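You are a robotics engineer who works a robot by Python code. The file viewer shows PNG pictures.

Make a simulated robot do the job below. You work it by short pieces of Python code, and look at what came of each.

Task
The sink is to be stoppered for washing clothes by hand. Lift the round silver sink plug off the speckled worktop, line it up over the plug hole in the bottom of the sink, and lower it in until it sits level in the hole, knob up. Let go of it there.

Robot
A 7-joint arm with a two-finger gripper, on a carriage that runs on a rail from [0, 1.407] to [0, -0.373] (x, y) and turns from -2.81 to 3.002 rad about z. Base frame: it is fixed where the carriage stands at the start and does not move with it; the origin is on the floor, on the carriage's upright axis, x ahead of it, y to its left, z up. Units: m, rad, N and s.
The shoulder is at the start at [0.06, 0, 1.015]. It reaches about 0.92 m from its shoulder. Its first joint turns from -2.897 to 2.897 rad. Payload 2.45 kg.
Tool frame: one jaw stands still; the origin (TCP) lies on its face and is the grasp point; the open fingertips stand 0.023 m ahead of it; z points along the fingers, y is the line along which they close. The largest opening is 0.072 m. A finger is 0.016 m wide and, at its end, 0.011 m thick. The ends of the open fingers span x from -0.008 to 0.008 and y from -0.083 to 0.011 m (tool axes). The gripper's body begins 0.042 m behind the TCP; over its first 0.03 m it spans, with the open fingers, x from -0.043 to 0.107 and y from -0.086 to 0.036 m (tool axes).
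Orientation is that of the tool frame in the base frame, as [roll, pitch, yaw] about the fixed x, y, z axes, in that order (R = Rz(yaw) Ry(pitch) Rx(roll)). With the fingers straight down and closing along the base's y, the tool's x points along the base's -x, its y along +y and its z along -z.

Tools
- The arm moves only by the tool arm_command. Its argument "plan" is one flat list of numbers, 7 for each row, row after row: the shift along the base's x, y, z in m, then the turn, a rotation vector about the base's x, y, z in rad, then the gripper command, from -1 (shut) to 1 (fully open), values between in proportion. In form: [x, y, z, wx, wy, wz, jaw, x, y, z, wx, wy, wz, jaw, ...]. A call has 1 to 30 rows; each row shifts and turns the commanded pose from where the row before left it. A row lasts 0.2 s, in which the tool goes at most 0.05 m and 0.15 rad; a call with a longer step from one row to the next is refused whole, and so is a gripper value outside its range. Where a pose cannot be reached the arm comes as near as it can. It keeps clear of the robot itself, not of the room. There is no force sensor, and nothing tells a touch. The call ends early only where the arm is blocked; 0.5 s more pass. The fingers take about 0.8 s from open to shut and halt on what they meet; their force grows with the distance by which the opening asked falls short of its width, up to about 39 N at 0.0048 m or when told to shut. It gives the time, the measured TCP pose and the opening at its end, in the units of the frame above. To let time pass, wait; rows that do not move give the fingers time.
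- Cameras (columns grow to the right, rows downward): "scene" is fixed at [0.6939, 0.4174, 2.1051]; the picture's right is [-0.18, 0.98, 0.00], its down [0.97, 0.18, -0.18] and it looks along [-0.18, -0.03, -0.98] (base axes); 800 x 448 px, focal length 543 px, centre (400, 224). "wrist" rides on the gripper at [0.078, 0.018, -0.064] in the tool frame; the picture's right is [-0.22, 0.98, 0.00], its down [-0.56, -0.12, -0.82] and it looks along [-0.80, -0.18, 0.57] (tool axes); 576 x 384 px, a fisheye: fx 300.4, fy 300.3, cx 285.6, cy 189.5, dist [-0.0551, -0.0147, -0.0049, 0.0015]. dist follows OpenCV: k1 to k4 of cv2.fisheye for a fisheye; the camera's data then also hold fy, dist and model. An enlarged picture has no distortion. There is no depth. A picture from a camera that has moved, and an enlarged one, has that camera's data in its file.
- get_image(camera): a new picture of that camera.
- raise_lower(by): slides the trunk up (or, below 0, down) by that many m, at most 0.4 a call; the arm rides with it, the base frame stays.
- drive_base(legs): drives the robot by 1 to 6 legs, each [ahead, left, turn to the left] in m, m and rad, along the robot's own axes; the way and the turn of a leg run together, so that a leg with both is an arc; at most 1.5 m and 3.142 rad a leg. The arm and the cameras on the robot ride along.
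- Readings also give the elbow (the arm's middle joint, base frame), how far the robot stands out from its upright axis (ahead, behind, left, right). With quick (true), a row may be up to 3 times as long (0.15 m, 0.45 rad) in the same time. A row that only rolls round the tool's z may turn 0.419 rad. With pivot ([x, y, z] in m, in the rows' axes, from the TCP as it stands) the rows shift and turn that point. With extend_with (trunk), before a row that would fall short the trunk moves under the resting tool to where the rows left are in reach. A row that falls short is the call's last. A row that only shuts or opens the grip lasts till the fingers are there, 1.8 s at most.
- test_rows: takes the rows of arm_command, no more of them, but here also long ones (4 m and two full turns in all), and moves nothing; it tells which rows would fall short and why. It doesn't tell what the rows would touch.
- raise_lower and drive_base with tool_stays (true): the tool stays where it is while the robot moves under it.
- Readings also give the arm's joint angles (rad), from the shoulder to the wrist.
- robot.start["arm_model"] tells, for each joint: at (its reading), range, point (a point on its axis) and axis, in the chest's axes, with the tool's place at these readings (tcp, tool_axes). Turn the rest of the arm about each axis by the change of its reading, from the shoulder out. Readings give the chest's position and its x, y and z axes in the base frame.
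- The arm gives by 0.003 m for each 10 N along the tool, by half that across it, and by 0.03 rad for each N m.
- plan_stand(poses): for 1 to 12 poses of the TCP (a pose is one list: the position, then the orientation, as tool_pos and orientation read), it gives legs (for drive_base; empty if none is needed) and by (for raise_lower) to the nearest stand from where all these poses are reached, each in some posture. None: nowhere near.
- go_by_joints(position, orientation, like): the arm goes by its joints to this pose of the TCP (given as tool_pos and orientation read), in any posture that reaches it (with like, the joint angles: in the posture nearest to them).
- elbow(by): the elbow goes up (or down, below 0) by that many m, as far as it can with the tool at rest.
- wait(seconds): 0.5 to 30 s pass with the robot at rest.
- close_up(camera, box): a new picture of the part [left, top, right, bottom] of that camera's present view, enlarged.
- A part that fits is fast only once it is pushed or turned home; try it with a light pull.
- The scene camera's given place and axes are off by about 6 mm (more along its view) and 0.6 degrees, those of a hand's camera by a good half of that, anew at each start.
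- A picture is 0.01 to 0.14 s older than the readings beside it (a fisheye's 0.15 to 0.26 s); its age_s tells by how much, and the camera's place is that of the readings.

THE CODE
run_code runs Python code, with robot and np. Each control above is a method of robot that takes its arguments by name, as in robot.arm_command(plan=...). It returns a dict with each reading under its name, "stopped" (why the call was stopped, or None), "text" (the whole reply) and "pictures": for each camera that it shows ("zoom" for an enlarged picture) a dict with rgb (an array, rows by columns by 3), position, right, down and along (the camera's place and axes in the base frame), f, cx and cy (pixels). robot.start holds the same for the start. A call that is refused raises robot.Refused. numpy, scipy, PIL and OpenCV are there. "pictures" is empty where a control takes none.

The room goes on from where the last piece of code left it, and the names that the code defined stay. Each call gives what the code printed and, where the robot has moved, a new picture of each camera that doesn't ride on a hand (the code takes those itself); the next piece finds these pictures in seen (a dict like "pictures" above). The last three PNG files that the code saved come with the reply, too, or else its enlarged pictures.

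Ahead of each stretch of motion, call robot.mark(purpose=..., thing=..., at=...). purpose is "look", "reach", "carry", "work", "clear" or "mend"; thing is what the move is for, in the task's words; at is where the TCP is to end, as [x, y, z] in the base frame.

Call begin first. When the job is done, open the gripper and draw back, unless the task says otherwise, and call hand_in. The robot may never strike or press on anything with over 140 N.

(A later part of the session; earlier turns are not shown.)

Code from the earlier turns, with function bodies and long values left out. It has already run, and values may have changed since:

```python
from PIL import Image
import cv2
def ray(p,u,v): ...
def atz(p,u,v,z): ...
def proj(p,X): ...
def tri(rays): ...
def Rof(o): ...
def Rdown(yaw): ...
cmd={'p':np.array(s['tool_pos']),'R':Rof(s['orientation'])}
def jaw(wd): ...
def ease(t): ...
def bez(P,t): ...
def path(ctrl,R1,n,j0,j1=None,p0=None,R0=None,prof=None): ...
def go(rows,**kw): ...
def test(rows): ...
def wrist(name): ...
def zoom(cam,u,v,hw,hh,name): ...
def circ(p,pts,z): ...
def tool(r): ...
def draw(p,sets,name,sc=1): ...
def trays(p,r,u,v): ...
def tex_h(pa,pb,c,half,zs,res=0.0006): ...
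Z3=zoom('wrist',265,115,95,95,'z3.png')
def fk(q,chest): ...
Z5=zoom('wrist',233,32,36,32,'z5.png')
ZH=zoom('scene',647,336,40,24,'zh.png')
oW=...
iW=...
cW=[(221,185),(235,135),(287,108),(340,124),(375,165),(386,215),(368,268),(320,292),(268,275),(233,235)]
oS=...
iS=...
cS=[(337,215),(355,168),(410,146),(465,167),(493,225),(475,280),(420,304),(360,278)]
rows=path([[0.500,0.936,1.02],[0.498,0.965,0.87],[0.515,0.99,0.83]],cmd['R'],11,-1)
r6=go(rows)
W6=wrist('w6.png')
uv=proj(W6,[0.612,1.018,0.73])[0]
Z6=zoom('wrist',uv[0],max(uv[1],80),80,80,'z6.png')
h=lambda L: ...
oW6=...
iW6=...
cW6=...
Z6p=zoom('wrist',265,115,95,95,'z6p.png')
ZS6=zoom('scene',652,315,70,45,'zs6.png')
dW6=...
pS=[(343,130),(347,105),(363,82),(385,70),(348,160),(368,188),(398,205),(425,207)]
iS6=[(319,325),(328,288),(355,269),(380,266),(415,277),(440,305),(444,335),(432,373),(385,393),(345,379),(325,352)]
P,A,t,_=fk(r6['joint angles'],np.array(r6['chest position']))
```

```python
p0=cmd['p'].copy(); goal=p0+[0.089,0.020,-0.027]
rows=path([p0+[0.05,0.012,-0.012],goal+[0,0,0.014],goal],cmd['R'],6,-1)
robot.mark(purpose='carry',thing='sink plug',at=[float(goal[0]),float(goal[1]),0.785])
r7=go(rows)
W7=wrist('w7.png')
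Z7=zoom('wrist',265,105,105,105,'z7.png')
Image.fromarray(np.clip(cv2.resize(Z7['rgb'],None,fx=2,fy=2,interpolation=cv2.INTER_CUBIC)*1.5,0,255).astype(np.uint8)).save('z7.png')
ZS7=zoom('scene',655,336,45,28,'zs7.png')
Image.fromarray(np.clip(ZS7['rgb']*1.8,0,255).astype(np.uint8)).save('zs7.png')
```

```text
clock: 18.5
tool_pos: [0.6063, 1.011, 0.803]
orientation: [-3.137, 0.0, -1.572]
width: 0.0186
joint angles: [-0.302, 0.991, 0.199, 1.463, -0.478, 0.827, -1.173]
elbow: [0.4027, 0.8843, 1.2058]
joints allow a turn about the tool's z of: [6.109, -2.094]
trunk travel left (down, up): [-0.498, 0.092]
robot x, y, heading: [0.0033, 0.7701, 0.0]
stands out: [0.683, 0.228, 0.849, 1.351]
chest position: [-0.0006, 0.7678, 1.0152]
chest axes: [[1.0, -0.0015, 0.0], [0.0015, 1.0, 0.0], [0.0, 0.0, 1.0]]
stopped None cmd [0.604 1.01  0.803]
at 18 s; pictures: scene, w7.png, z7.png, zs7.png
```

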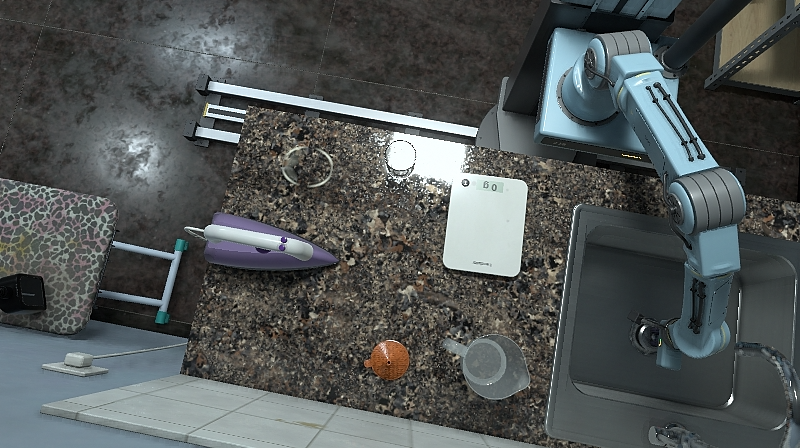

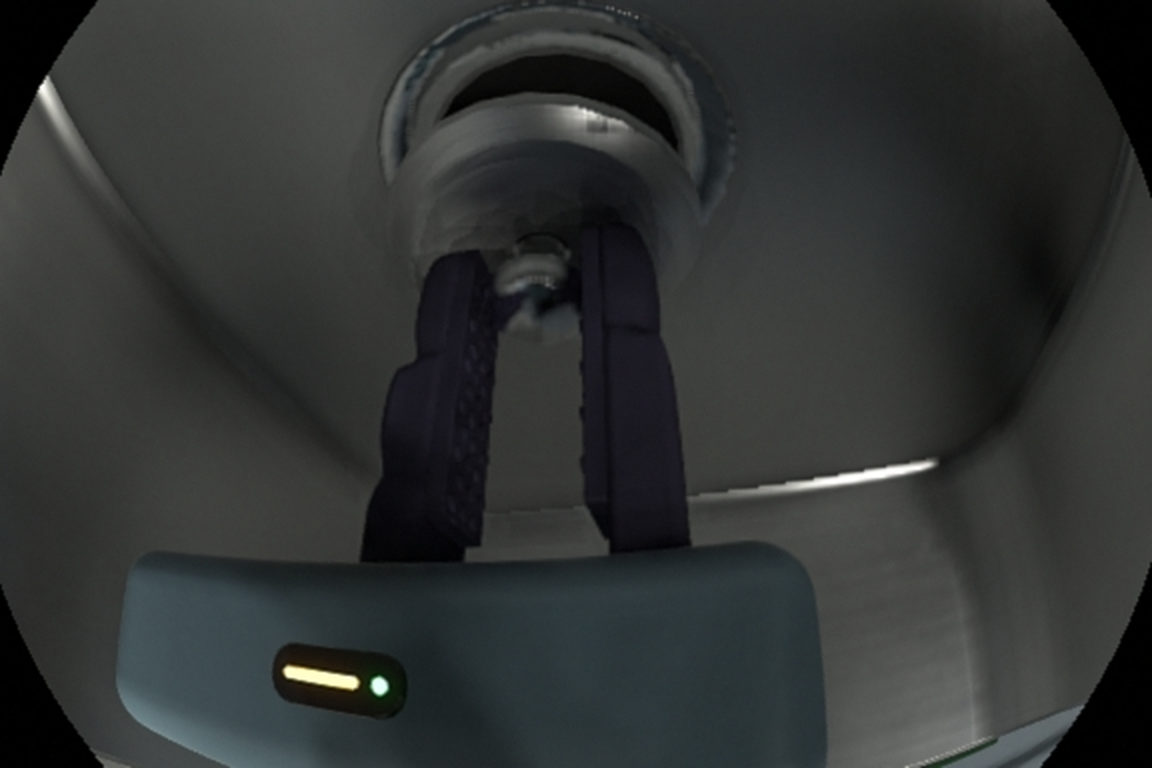

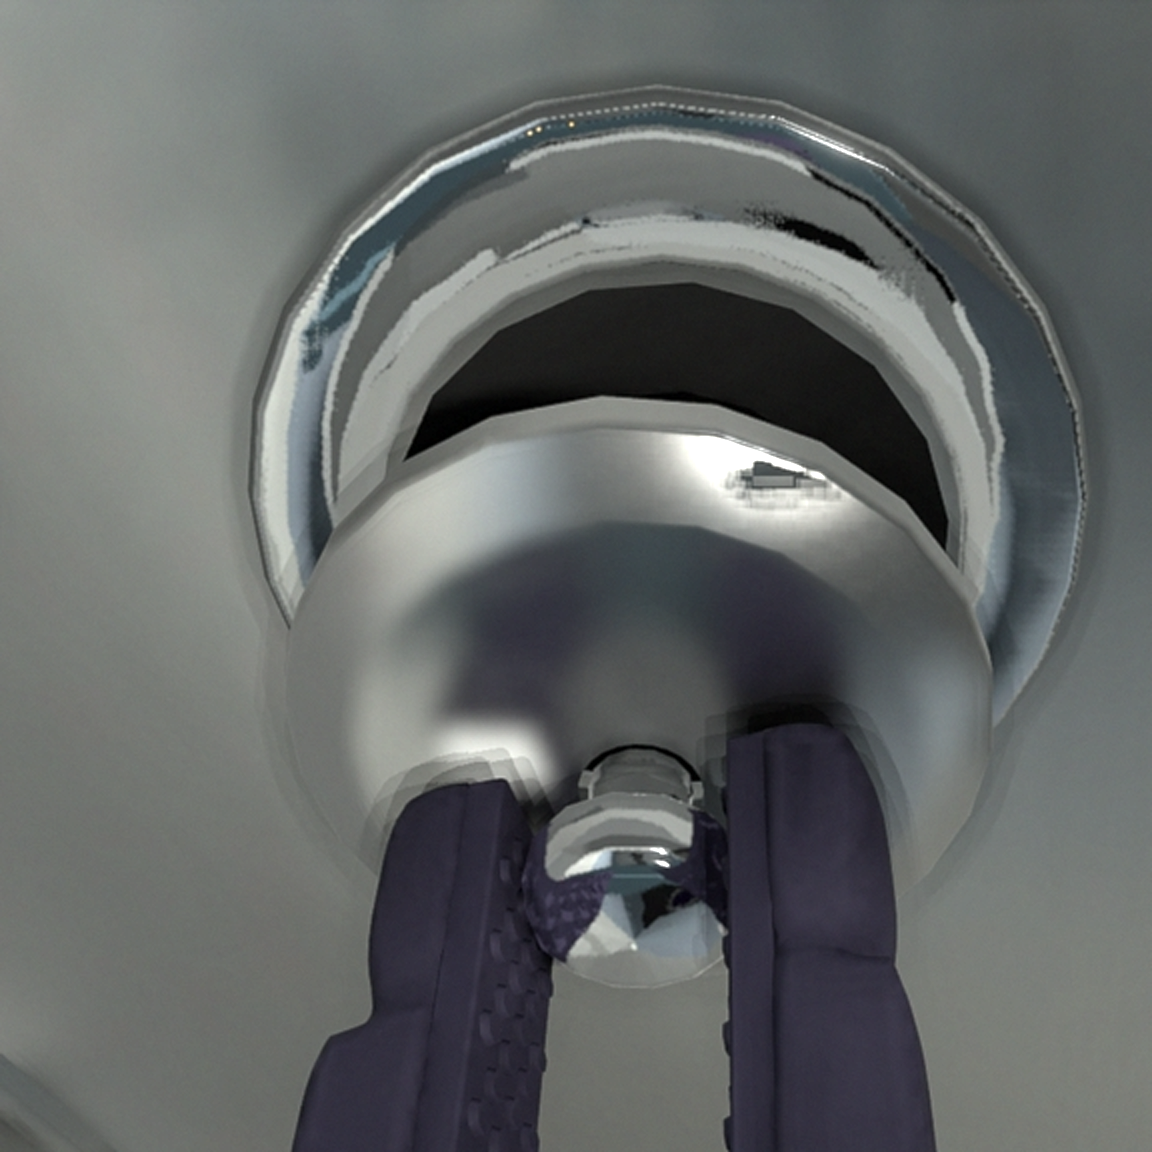

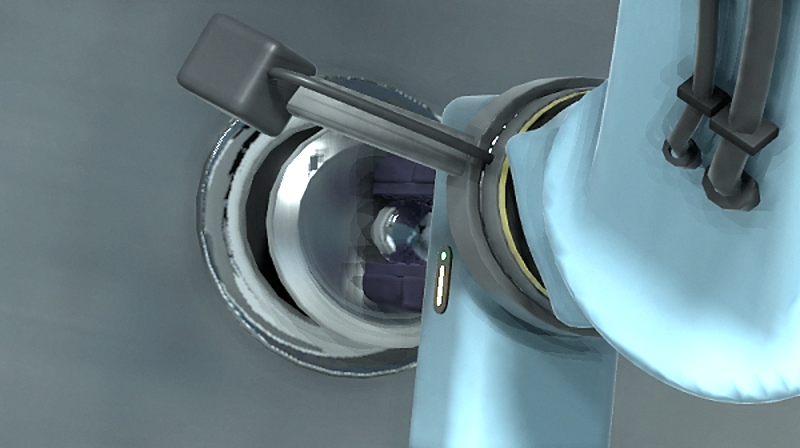

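```python
oW7=h([(249,490),(254,400),(285,305),(345,228),(430,152),(540,102),(660,86),(782,102),(890,152),(982,222),(1047,307),(1082,405),(1088,500),(1075,590),(1042,668),(265,575)])
iW7=h([(404,460),(432,396),(500,330),(592,290),(695,282),(790,305),(875,365),(928,440),(948,520)])
dW7=h([(286,690),(294,620),(328,560),(390,490),(490,443),(600,428),(722,437),(820,472),(993,690),(990,745),(968,808),(915,885),(305,775),(368,860)])
lW7=h([(385,478),(490,418),(602,396),(718,405),(825,443),(910,505),(970,585)])
print(Z7['position'])
for z in (0.739,0.741,0.743,0.745): print(z,circ(Z7,oW7,z),circ(Z7,iW7,z),circ(Z6,oW6,z)[0],circ(Z6,iW6,z)[0])
for z in (0.770,0.772,0.774): print(z,circ(Z7,dW7,z))
for z in (0.766,0.768,0.770): print('lower edge',z,circ(Z7,lW7,z))
```

```text
[0.5876 0.9322 0.8676]
0.739 (array([0.6109, 1.0161, 0.0467]), 0.00037) (array([0.6108, 1.0158, 0.0313]), 0.00014) [0.6121 1.0189 0.0477] [0.6121 1.0178 0.0317]
0.741 (array([0.6105, 1.0148, 0.046 ]), 0.00036) (array([0.6104, 1.0145, 0.0308]), 0.00014) [0.6106 1.0175 0.0471] [0.6106 1.0165 0.0313]
0.743 (array([0.6102, 1.0135, 0.0453]), 0.00036) (array([0.61  , 1.0132, 0.0304]), 0.00013) [0.6091 1.0161 0.0465] [0.6091 1.0151 0.0309]
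0.745 (array([0.6098, 1.0122, 0.0446]), 0.00035) (array([0.6097, 1.0119, 0.0299]), 0.00013) [0.6076 1.0148 0.0459] [0.6076 1.0138 0.0305]
0.77 (array([0.6132, 1.0156, 0.0346]), 0.00062)
0.772 (array([0.6127, 1.0139, 0.0339]), 0.0006)
0.774 (array([0.6121, 1.0122, 0.0332]), 0.00059)
lower edge 0.766 (array([0.6132, 1.0161, 0.0352]), 7e-05)
lower edge 0.768 (array([0.6127, 1.0145, 0.0346]), 7e-05)
lower edge 0.77 (array([0.6122, 1.0128, 0.0339]), 7e-05)
at 18 s; pictures: none, as the robot has not moved
```

```python
rows=np.array([[-0.002,0.002,-0.005,0,0,0,-1],[0,0,-0.006,0,0,0,-1],[0,0,-0.005,0,0,0,-1],[0,0,-0.003,0,0,0,-1]])
robot.mark(purpose='carry',thing='sink plug',at=[0.602,1.012,0.784])
r8=go(rows)
def look(n):
    Z=zoom('wrist',265,105,105,105,f'z{n}.png')
    Image.fromarray(np.clip(cv2.resize(Z['rgb'],None,fx=2,fy=2,interpolation=cv2.INTER_CUBIC)*1.5,0,255).astype(np.uint8)).save(f'z{n}.png')
    ZS=zoom('scene',655,336,45,28,f'zs{n}.png')
    Image.fromarray(np.clip(ZS['rgb']*1.8,0,255).astype(np.uint8)).save(f'zs{n}.png')
    print(Z['position']); return Z,ZS
Z8,ZS8=look(8)
for r in (r7,r8): print(fk(r['joint angles'],np.array(r['chest position']))[2])
```

```text
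clock: 19.5
tool_pos: [0.602, 1.0141, 0.7845]
orientation: [-3.139, 0.0, -1.574]
width: 0.0186
joint angles: [-0.311, 1.021, 0.194, 1.466, -0.476, 0.789, -1.15]
elbow: [0.4046, 0.8862, 1.1933]
joints allow a turn about the tool's z of: [5.585, -2.094]
trunk travel left (down, up): [-0.498, 0.092]
robot x, y, heading: [0.0033, 0.7701, 0.0]
stands out: [0.68, 0.228, 0.849, 1.351]
chest position: [-0.0005, 0.7678, 1.0152]
chest axes: [[1.0, -0.0015, -0.0001], [0.0015, 1.0, -0.0001], [0.0001, 0.0001, 1.0]]
stopped None cmd [0.602 1.012 0.784]
[0.5846 0.9349 0.8483]
[0.60438105 1.0107426  0.80363257]
[0.60108456 1.01346605 0.78491401]
at 20 s; pictures: scene, z8.png, zs8.png
```

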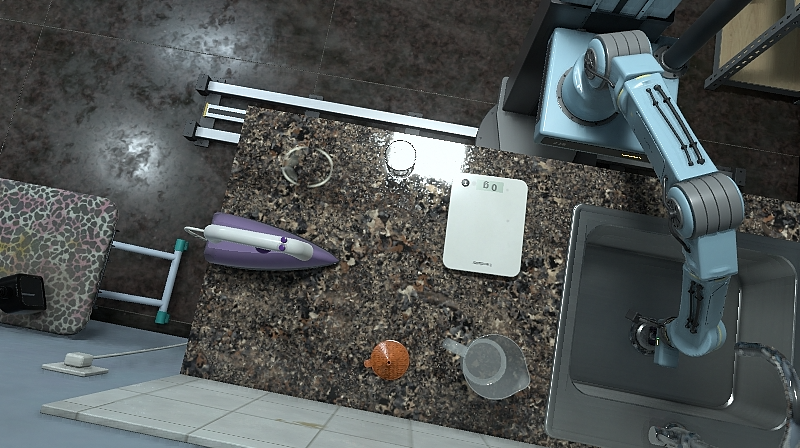

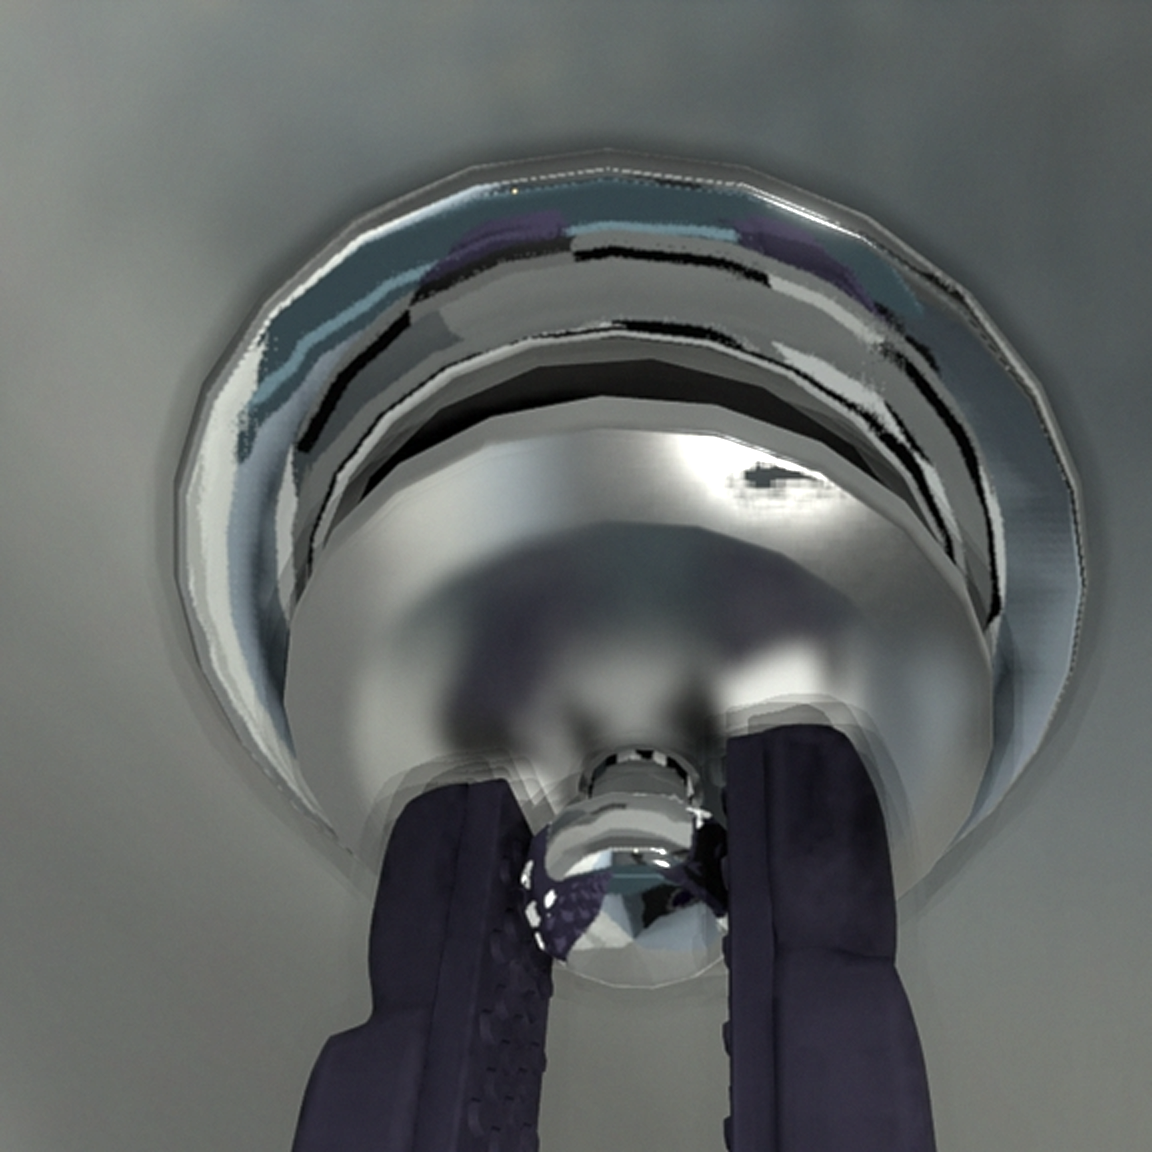

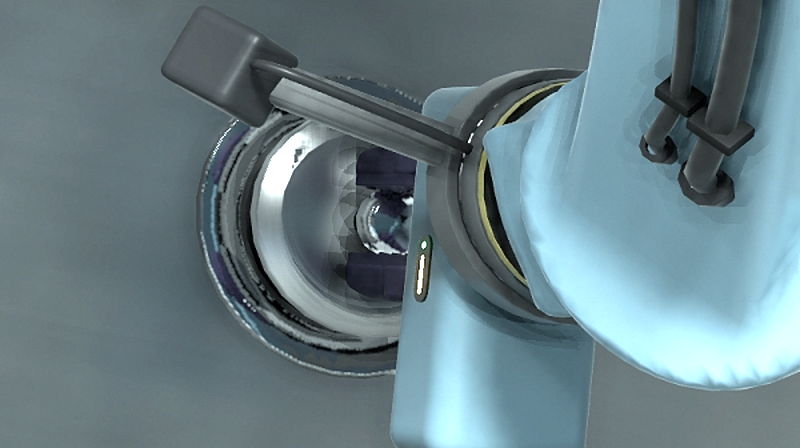

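```python
oW8=h([(175,580),(175,485),(203,385),(265,298),(355,222),(475,167),(607,149),(745,167),(865,222),(968,293),(1040,382),(1080,480),(1088,572),(1075,665),(1040,750),(200,670),(250,755)])
iW8=h([(362,495),(375,465),(445,405),(545,368),(650,359),(755,382),(848,440)])
print(Z8['position'])
for z in (0.738,0.740,0.742,0.744): print(z,circ(Z8,oW8,z),circ(Z8,iW8,z),circ(Z7,oW7,z)[0])
for z in (0.752,0.754,0.756): print(z,circ(Z8,dW7,z))
```

```text
[0.5846 0.9349 0.8483]
0.738 (array([0.6107, 1.0158, 0.0463]), 0.00029) (array([0.6107, 1.0161, 0.0315]), 0.00027) [0.6111 1.0167 0.0471]
0.74 (array([0.6103, 1.0143, 0.0454]), 0.00028) (array([0.6102, 1.0146, 0.0309]), 0.00027) [0.6107 1.0154 0.0464]
0.742 (array([0.6098, 1.0129, 0.0446]), 0.00028) (array([0.6098, 1.0132, 0.0304]), 0.00026) [0.6104 1.0141 0.0457]
0.744 (array([0.6093, 1.0114, 0.0437]), 0.00027) (array([0.6093, 1.0117, 0.0298]), 0.00026) [0.61   1.0128 0.0449]
0.752 (array([0.6099, 1.017 , 0.0341]), 0.00061)
0.754 (array([0.6094, 1.0153, 0.0334]), 0.0006)
0.756 (array([0.6089, 1.0136, 0.0327]), 0.00058)
at 20 s; pictures: none, as the robot has not moved
```

```python
rows=np.array([[0.0007,0,-0.0025,0,0,0,-1],[0,0,-0.0025,0,0,0,-1]])
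robot.mark(purpose='carry',thing='sink plug',at=[0.6027,1.012,0.779])
r9=go(rows)
Z9,ZS9=look(9)
for r in (r8,r9): print(fk(r['joint angles'],np.array(r['chest position']))[2])
```

```text
clock: 20.2
tool_pos: [0.6033, 1.0137, 0.7786]
orientation: [-3.138, -0.001, -1.571]
width: 0.0186
joint angles: [-0.312, 1.031, 0.194, 1.463, -0.476, 0.78, -1.147]
elbow: [0.4088, 0.8848, 1.192]
joints allow a turn about the tool's z of: [5.585, -2.094]
trunk travel left (down, up): [-0.498, 0.092]
robot x, y, heading: [0.0033, 0.7701, 0.0]
stands out: [0.68, 0.228, 0.849, 1.351]
chest position: [-0.0005, 0.7678, 1.0152]
chest axes: [[1.0, -0.0015, -0.0001], [0.0015, 1.0, 0.0], [0.0001, 0.0, 1.0]]
stopped None cmd [0.6027 1.012  0.779 ]
[0.5846 0.9357 0.8435]
[0.60108456 1.01346605 0.78491401]
[0.60108901 1.0142664  0.77968786]
at 20 s; pictures: scene, z9.png, zs9.png
```

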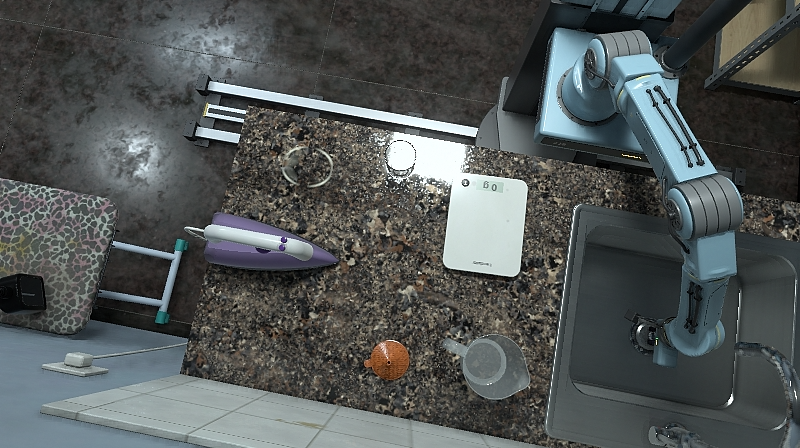

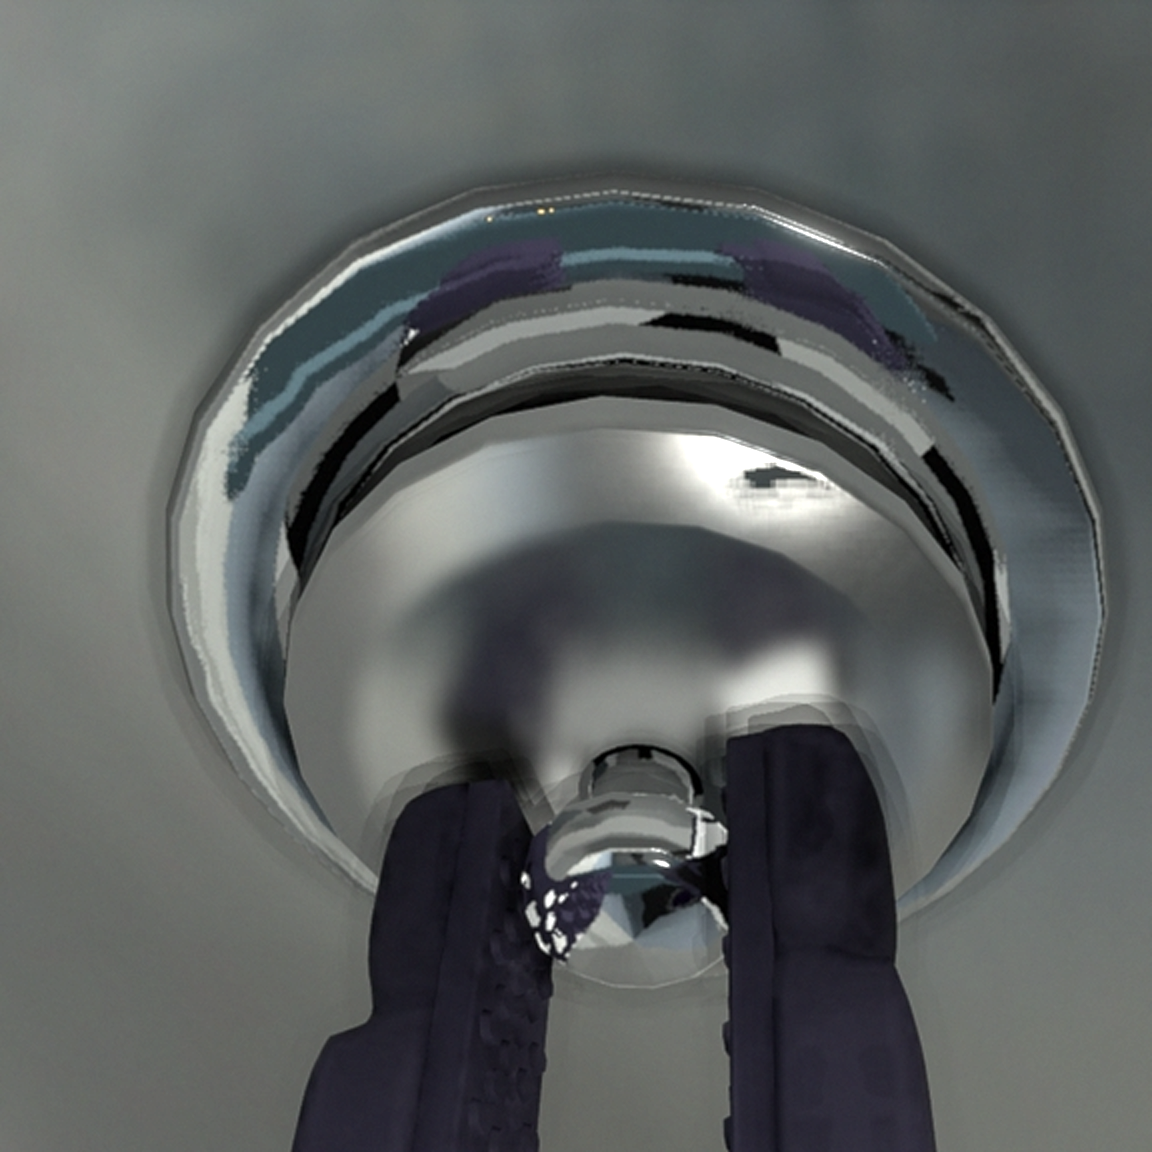

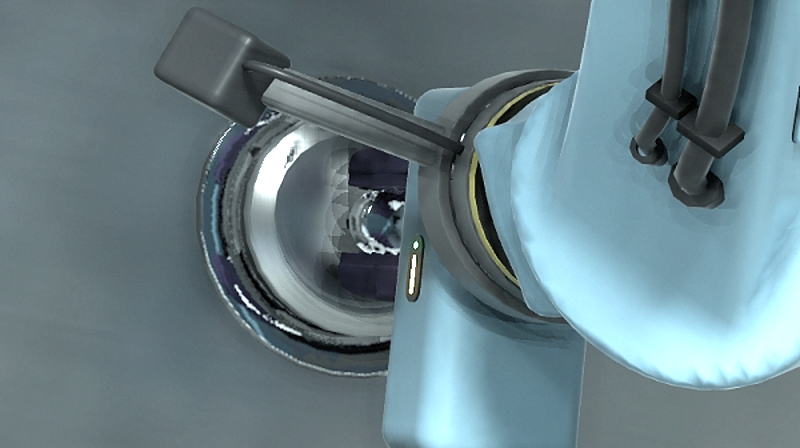

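```python
rows=np.array([[0,0,-0.003,0,0,0,-1],[0,0,-0.0025,0,0,0,-1]])
robot.mark(purpose='carry',thing='sink plug',at=[0.6027,1.012,0.7735])
r10=go(rows)
Z10,ZS10=look(10)
for r in (r9,r10): print(fk(r['joint angles'],np.array(r['chest position']))[2])
```

```text
clock: 21.0
tool_pos: [0.6027, 1.0139, 0.7755]
orientation: [-3.138, -0.001, -1.571]
width: 0.0186
joint angles: [-0.312, 1.038, 0.192, 1.461, -0.475, 0.775, -1.143]
elbow: [0.4083, 0.8886, 1.1894]
joints allow a turn about the tool's z of: [5.585, -2.094]
trunk travel left (down, up): [-0.498, 0.092]
robot x, y, heading: [0.0033, 0.7701, 0.0]
stands out: [0.68, 0.228, 0.849, 1.351]
chest position: [-0.0008, 0.7678, 1.0153]
chest axes: [[1.0, -0.0015, 0.0003], [0.0015, 1.0, 0.0], [-0.0003, 0.0, 1.0]]
stopped None cmd [0.6027 1.012  0.7735]
[0.5846 0.9359 0.8406]
[0.60108901 1.0142664  0.77968786]
[0.60102173 1.01349158 0.77598519]
at 21 s; pictures: scene, z10.png, zs10.png
```

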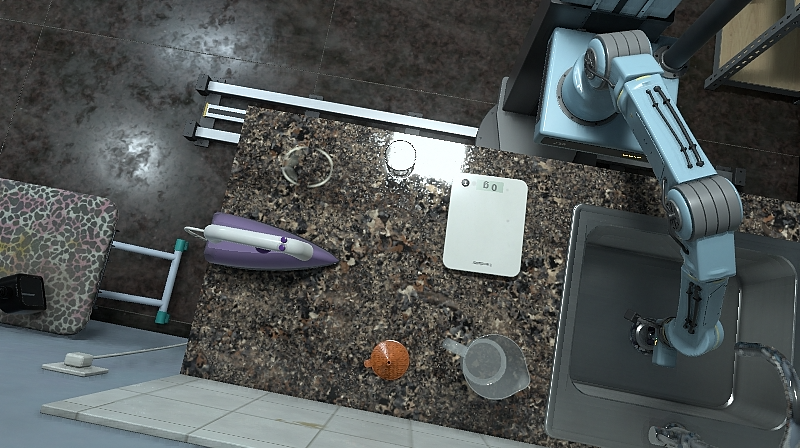

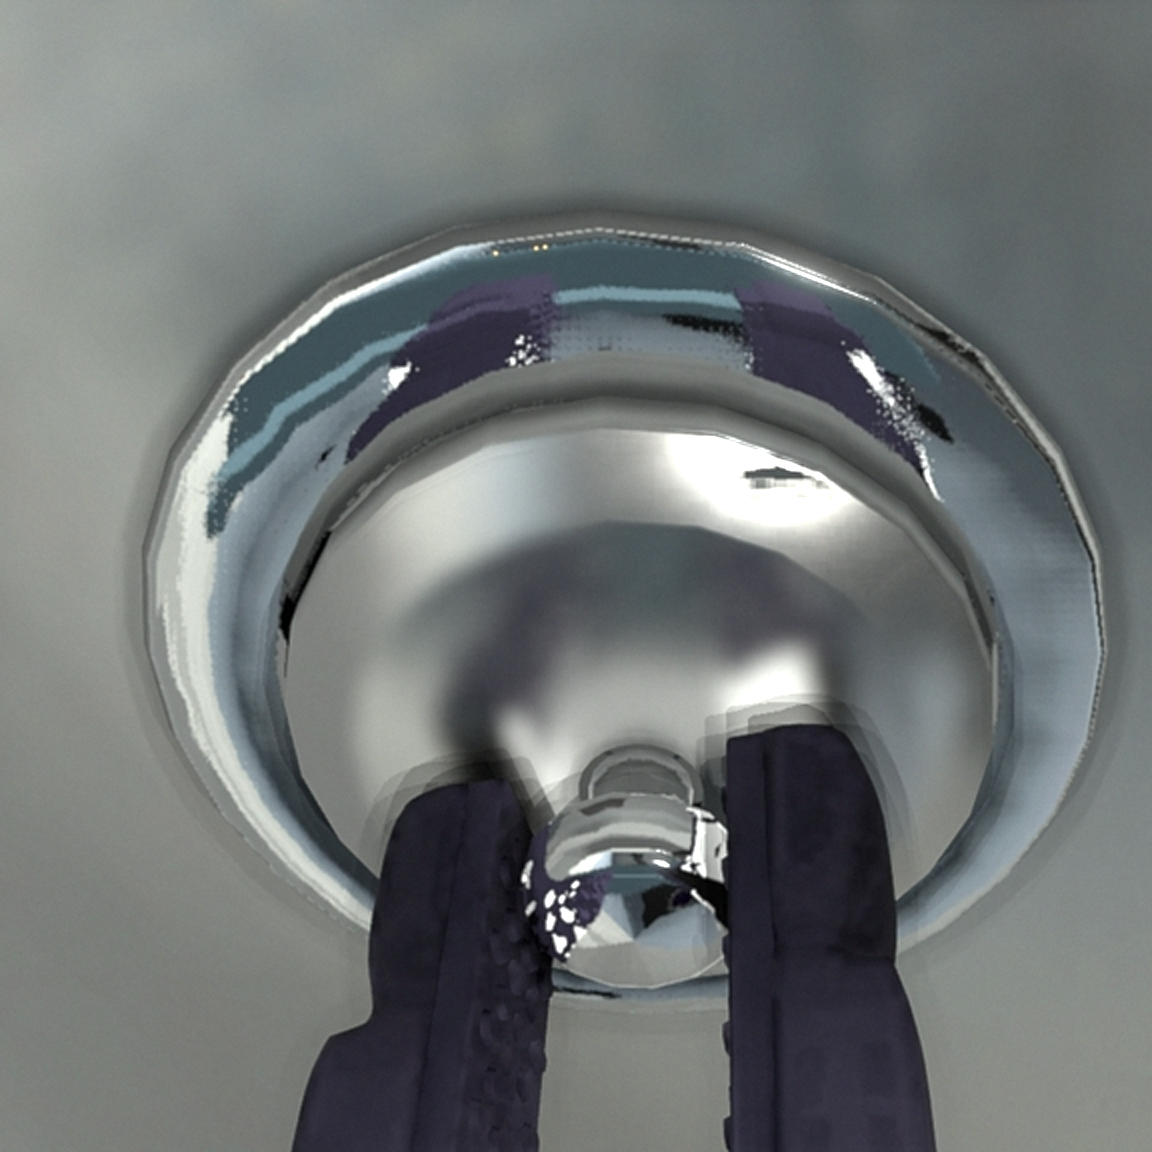

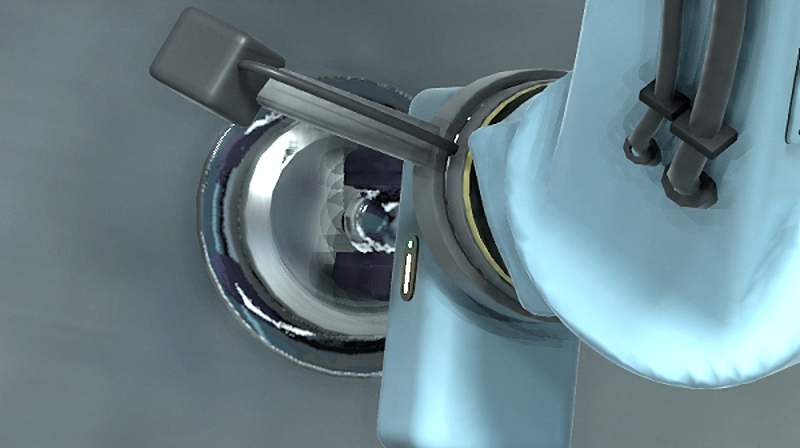

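```python
oW10=h([(143,650),(143,552),(172,450),(237,360),(332,280),(457,228),(597,208),(742,225),(875,277),(980,350),(1058,440),(1100,548),(1110,645),(1095,740),(1055,825),(995,897),(172,745),(230,833),(310,905)])
for z in (0.738,0.740,0.742): print(z,circ(Z10,oW10,z))
for z in (0.745,0.7465,0.748): print('rim top',z,circ(Z10,dW7,z))
for z in (0.741,0.743): print('rim low',z,circ(Z10,lW7,z))
p0=cmd['p'].copy()
rel=np.array([[0,0,0.001,0,0,0,jaw(0.04)],[0,0,0,0,0,0,jaw(0.04)],[-0.002,0,0.001,0,0,0,jaw(0.04)]])
p1=p0+rel[:,:3].sum(0)
out=path([p1+[0,0,0.08],[0.50,0.99,0.80],[0.49,0.97,0.90],[0.49,0.94,1.03]],cmd['R'],11,jaw(0.04),1.0,p0=p1)
print((p1+np.cumsum(out[:,:3],0)).round(3))
t=test(np.vstack([rel,out]))
```

```text
0.738 (array([0.6117, 1.02  , 0.0483]), 0.00049)
0.74 (array([0.6112, 1.0184, 0.0474]), 0.00048)
0.742 (array([0.6106, 1.0167, 0.0464]), 0.00047)
rim top 0.745 (array([0.6098, 1.0177, 0.0339]), 0.00058)
rim top 0.7465 (array([0.6094, 1.0164, 0.0334]), 0.00057)
rim top 0.748 (array([0.609 , 1.0151, 0.0329]), 0.00056)
rim low 0.741 (array([0.6098, 1.0183, 0.0346]), 7e-05)
rim low 0.743 (array([0.6093, 1.0167, 0.0339]), 7e-05)
[[0.6   1.012 0.787]
 [0.591 1.01  0.807]
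 [0.564 1.002 0.827]
 [0.537 0.992 0.844]
 [0.515 0.982 0.869]
 [0.502 0.972 0.898]
 [0.495 0.963 0.931]
 [0.492 0.955 0.964]
 [0.49  0.948 0.997]
 [0.49  0.943 1.019]
 [0.49  0.94  1.03 ]]
max step 0.03410491863044519 0.0
every row is in reach
at 21 s; pictures: scene
```

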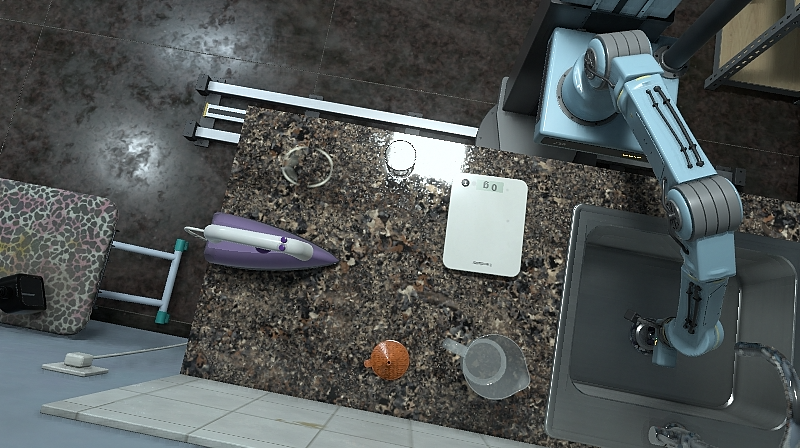

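```python
robot.mark(purpose='clear',thing='sink plug',at=[0.49,0.94,1.03])
r11=go(np.vstack([rel,out]))
W11=wrist('w11.png')
uv=proj(W11,[0.61,1.015,0.75])[0];print(uv)
Z11=zoom('wrist',uv[0],max(uv[1],45),45,45,'z11.png')
Image.fromarray(np.clip(cv2.resize(Z11['rgb'],None,fx=1.5,fy=1.5,interpolation=cv2.INTER_CUBIC)*1.5,0,255).astype(np.uint8)).save('z11.png')
ZS11=zoom('scene',647,336,40,24,'zs11.png')
Image.fromarray(np.clip(ZS11['rgb']*1.8,0,255).astype(np.uint8)).save('zs11.png')
```

```text
clock: 24.2
tool_pos: [0.4897, 0.9411, 1.0314]
orientation: [-3.134, 0.002, -1.575]
width: 0.0706
joint angles: [-0.173, 0.379, 0.271, 1.859, -0.414, 1.07, -1.354]
elbow: [0.2396, 0.8114, 1.3806]
joints allow a turn about the tool's z of: [6.283, -2.094]
trunk travel left (down, up): [-0.498, 0.092]
robot x, y, heading: [0.0033, 0.7701, 0.0]
stands out: [0.574, 0.228, 0.849, 1.351]
chest position: [0.0003, 0.7675, 1.0161]
chest axes: [[1.0, -0.0015, 0.0001], [0.0015, 1.0, 0.0], [-0.0001, 0.0, 1.0]]
stopped None cmd [0.49 0.94 1.03]
[209.56526712  48.82448178]
at 24 s; pictures: scene, w11.png, z11.png, zs11.png
```

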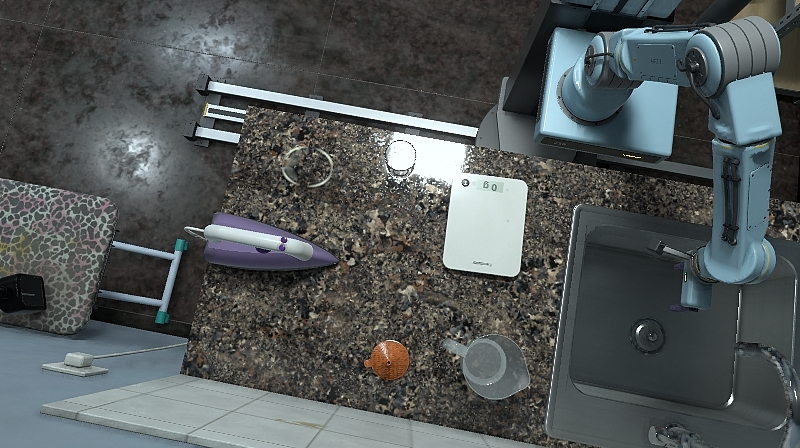

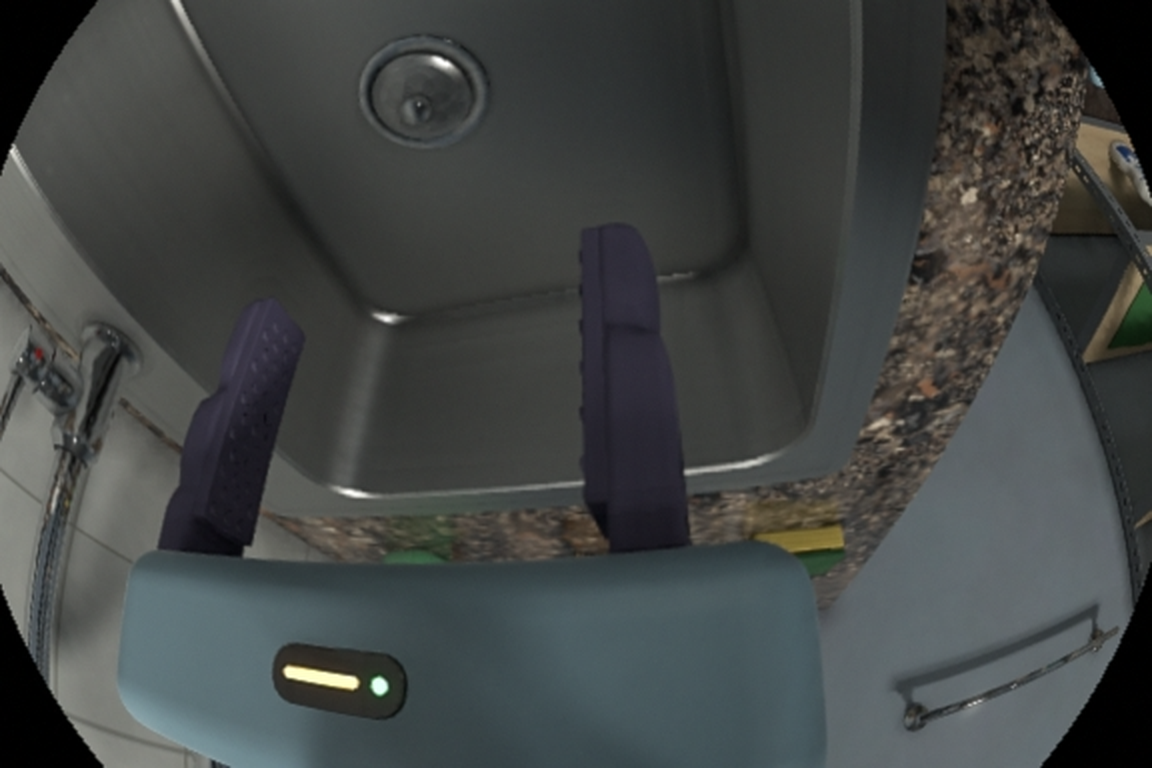

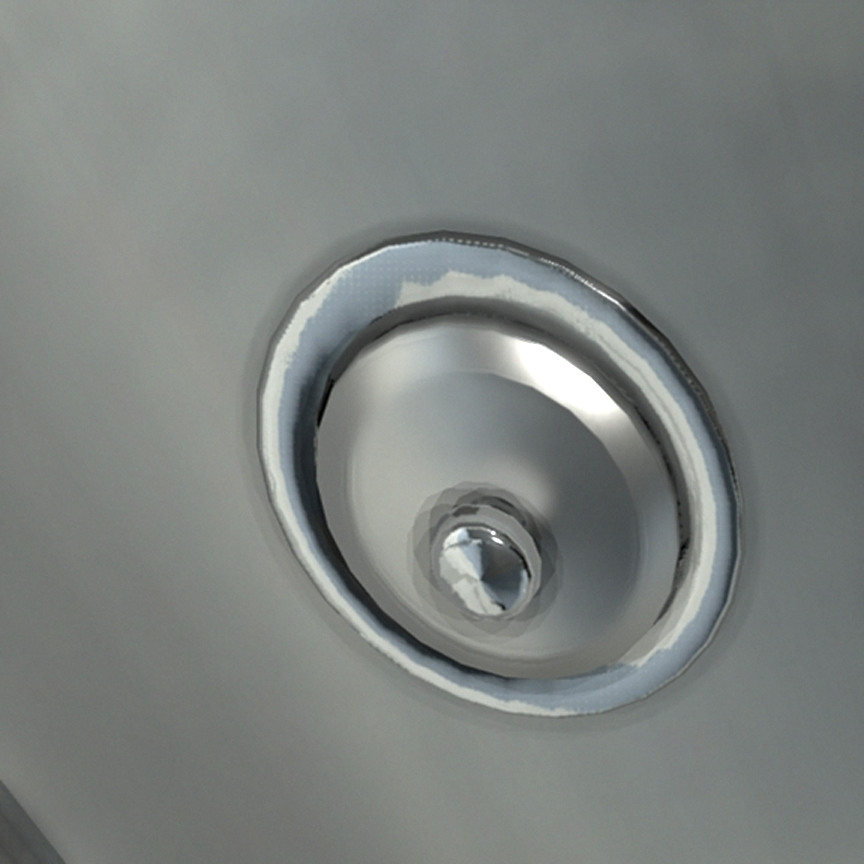

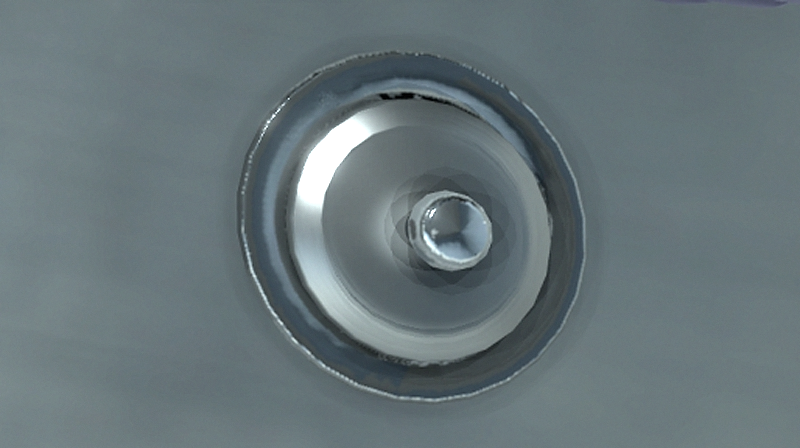

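Request:
hand_in()

```text
Handed in.
```

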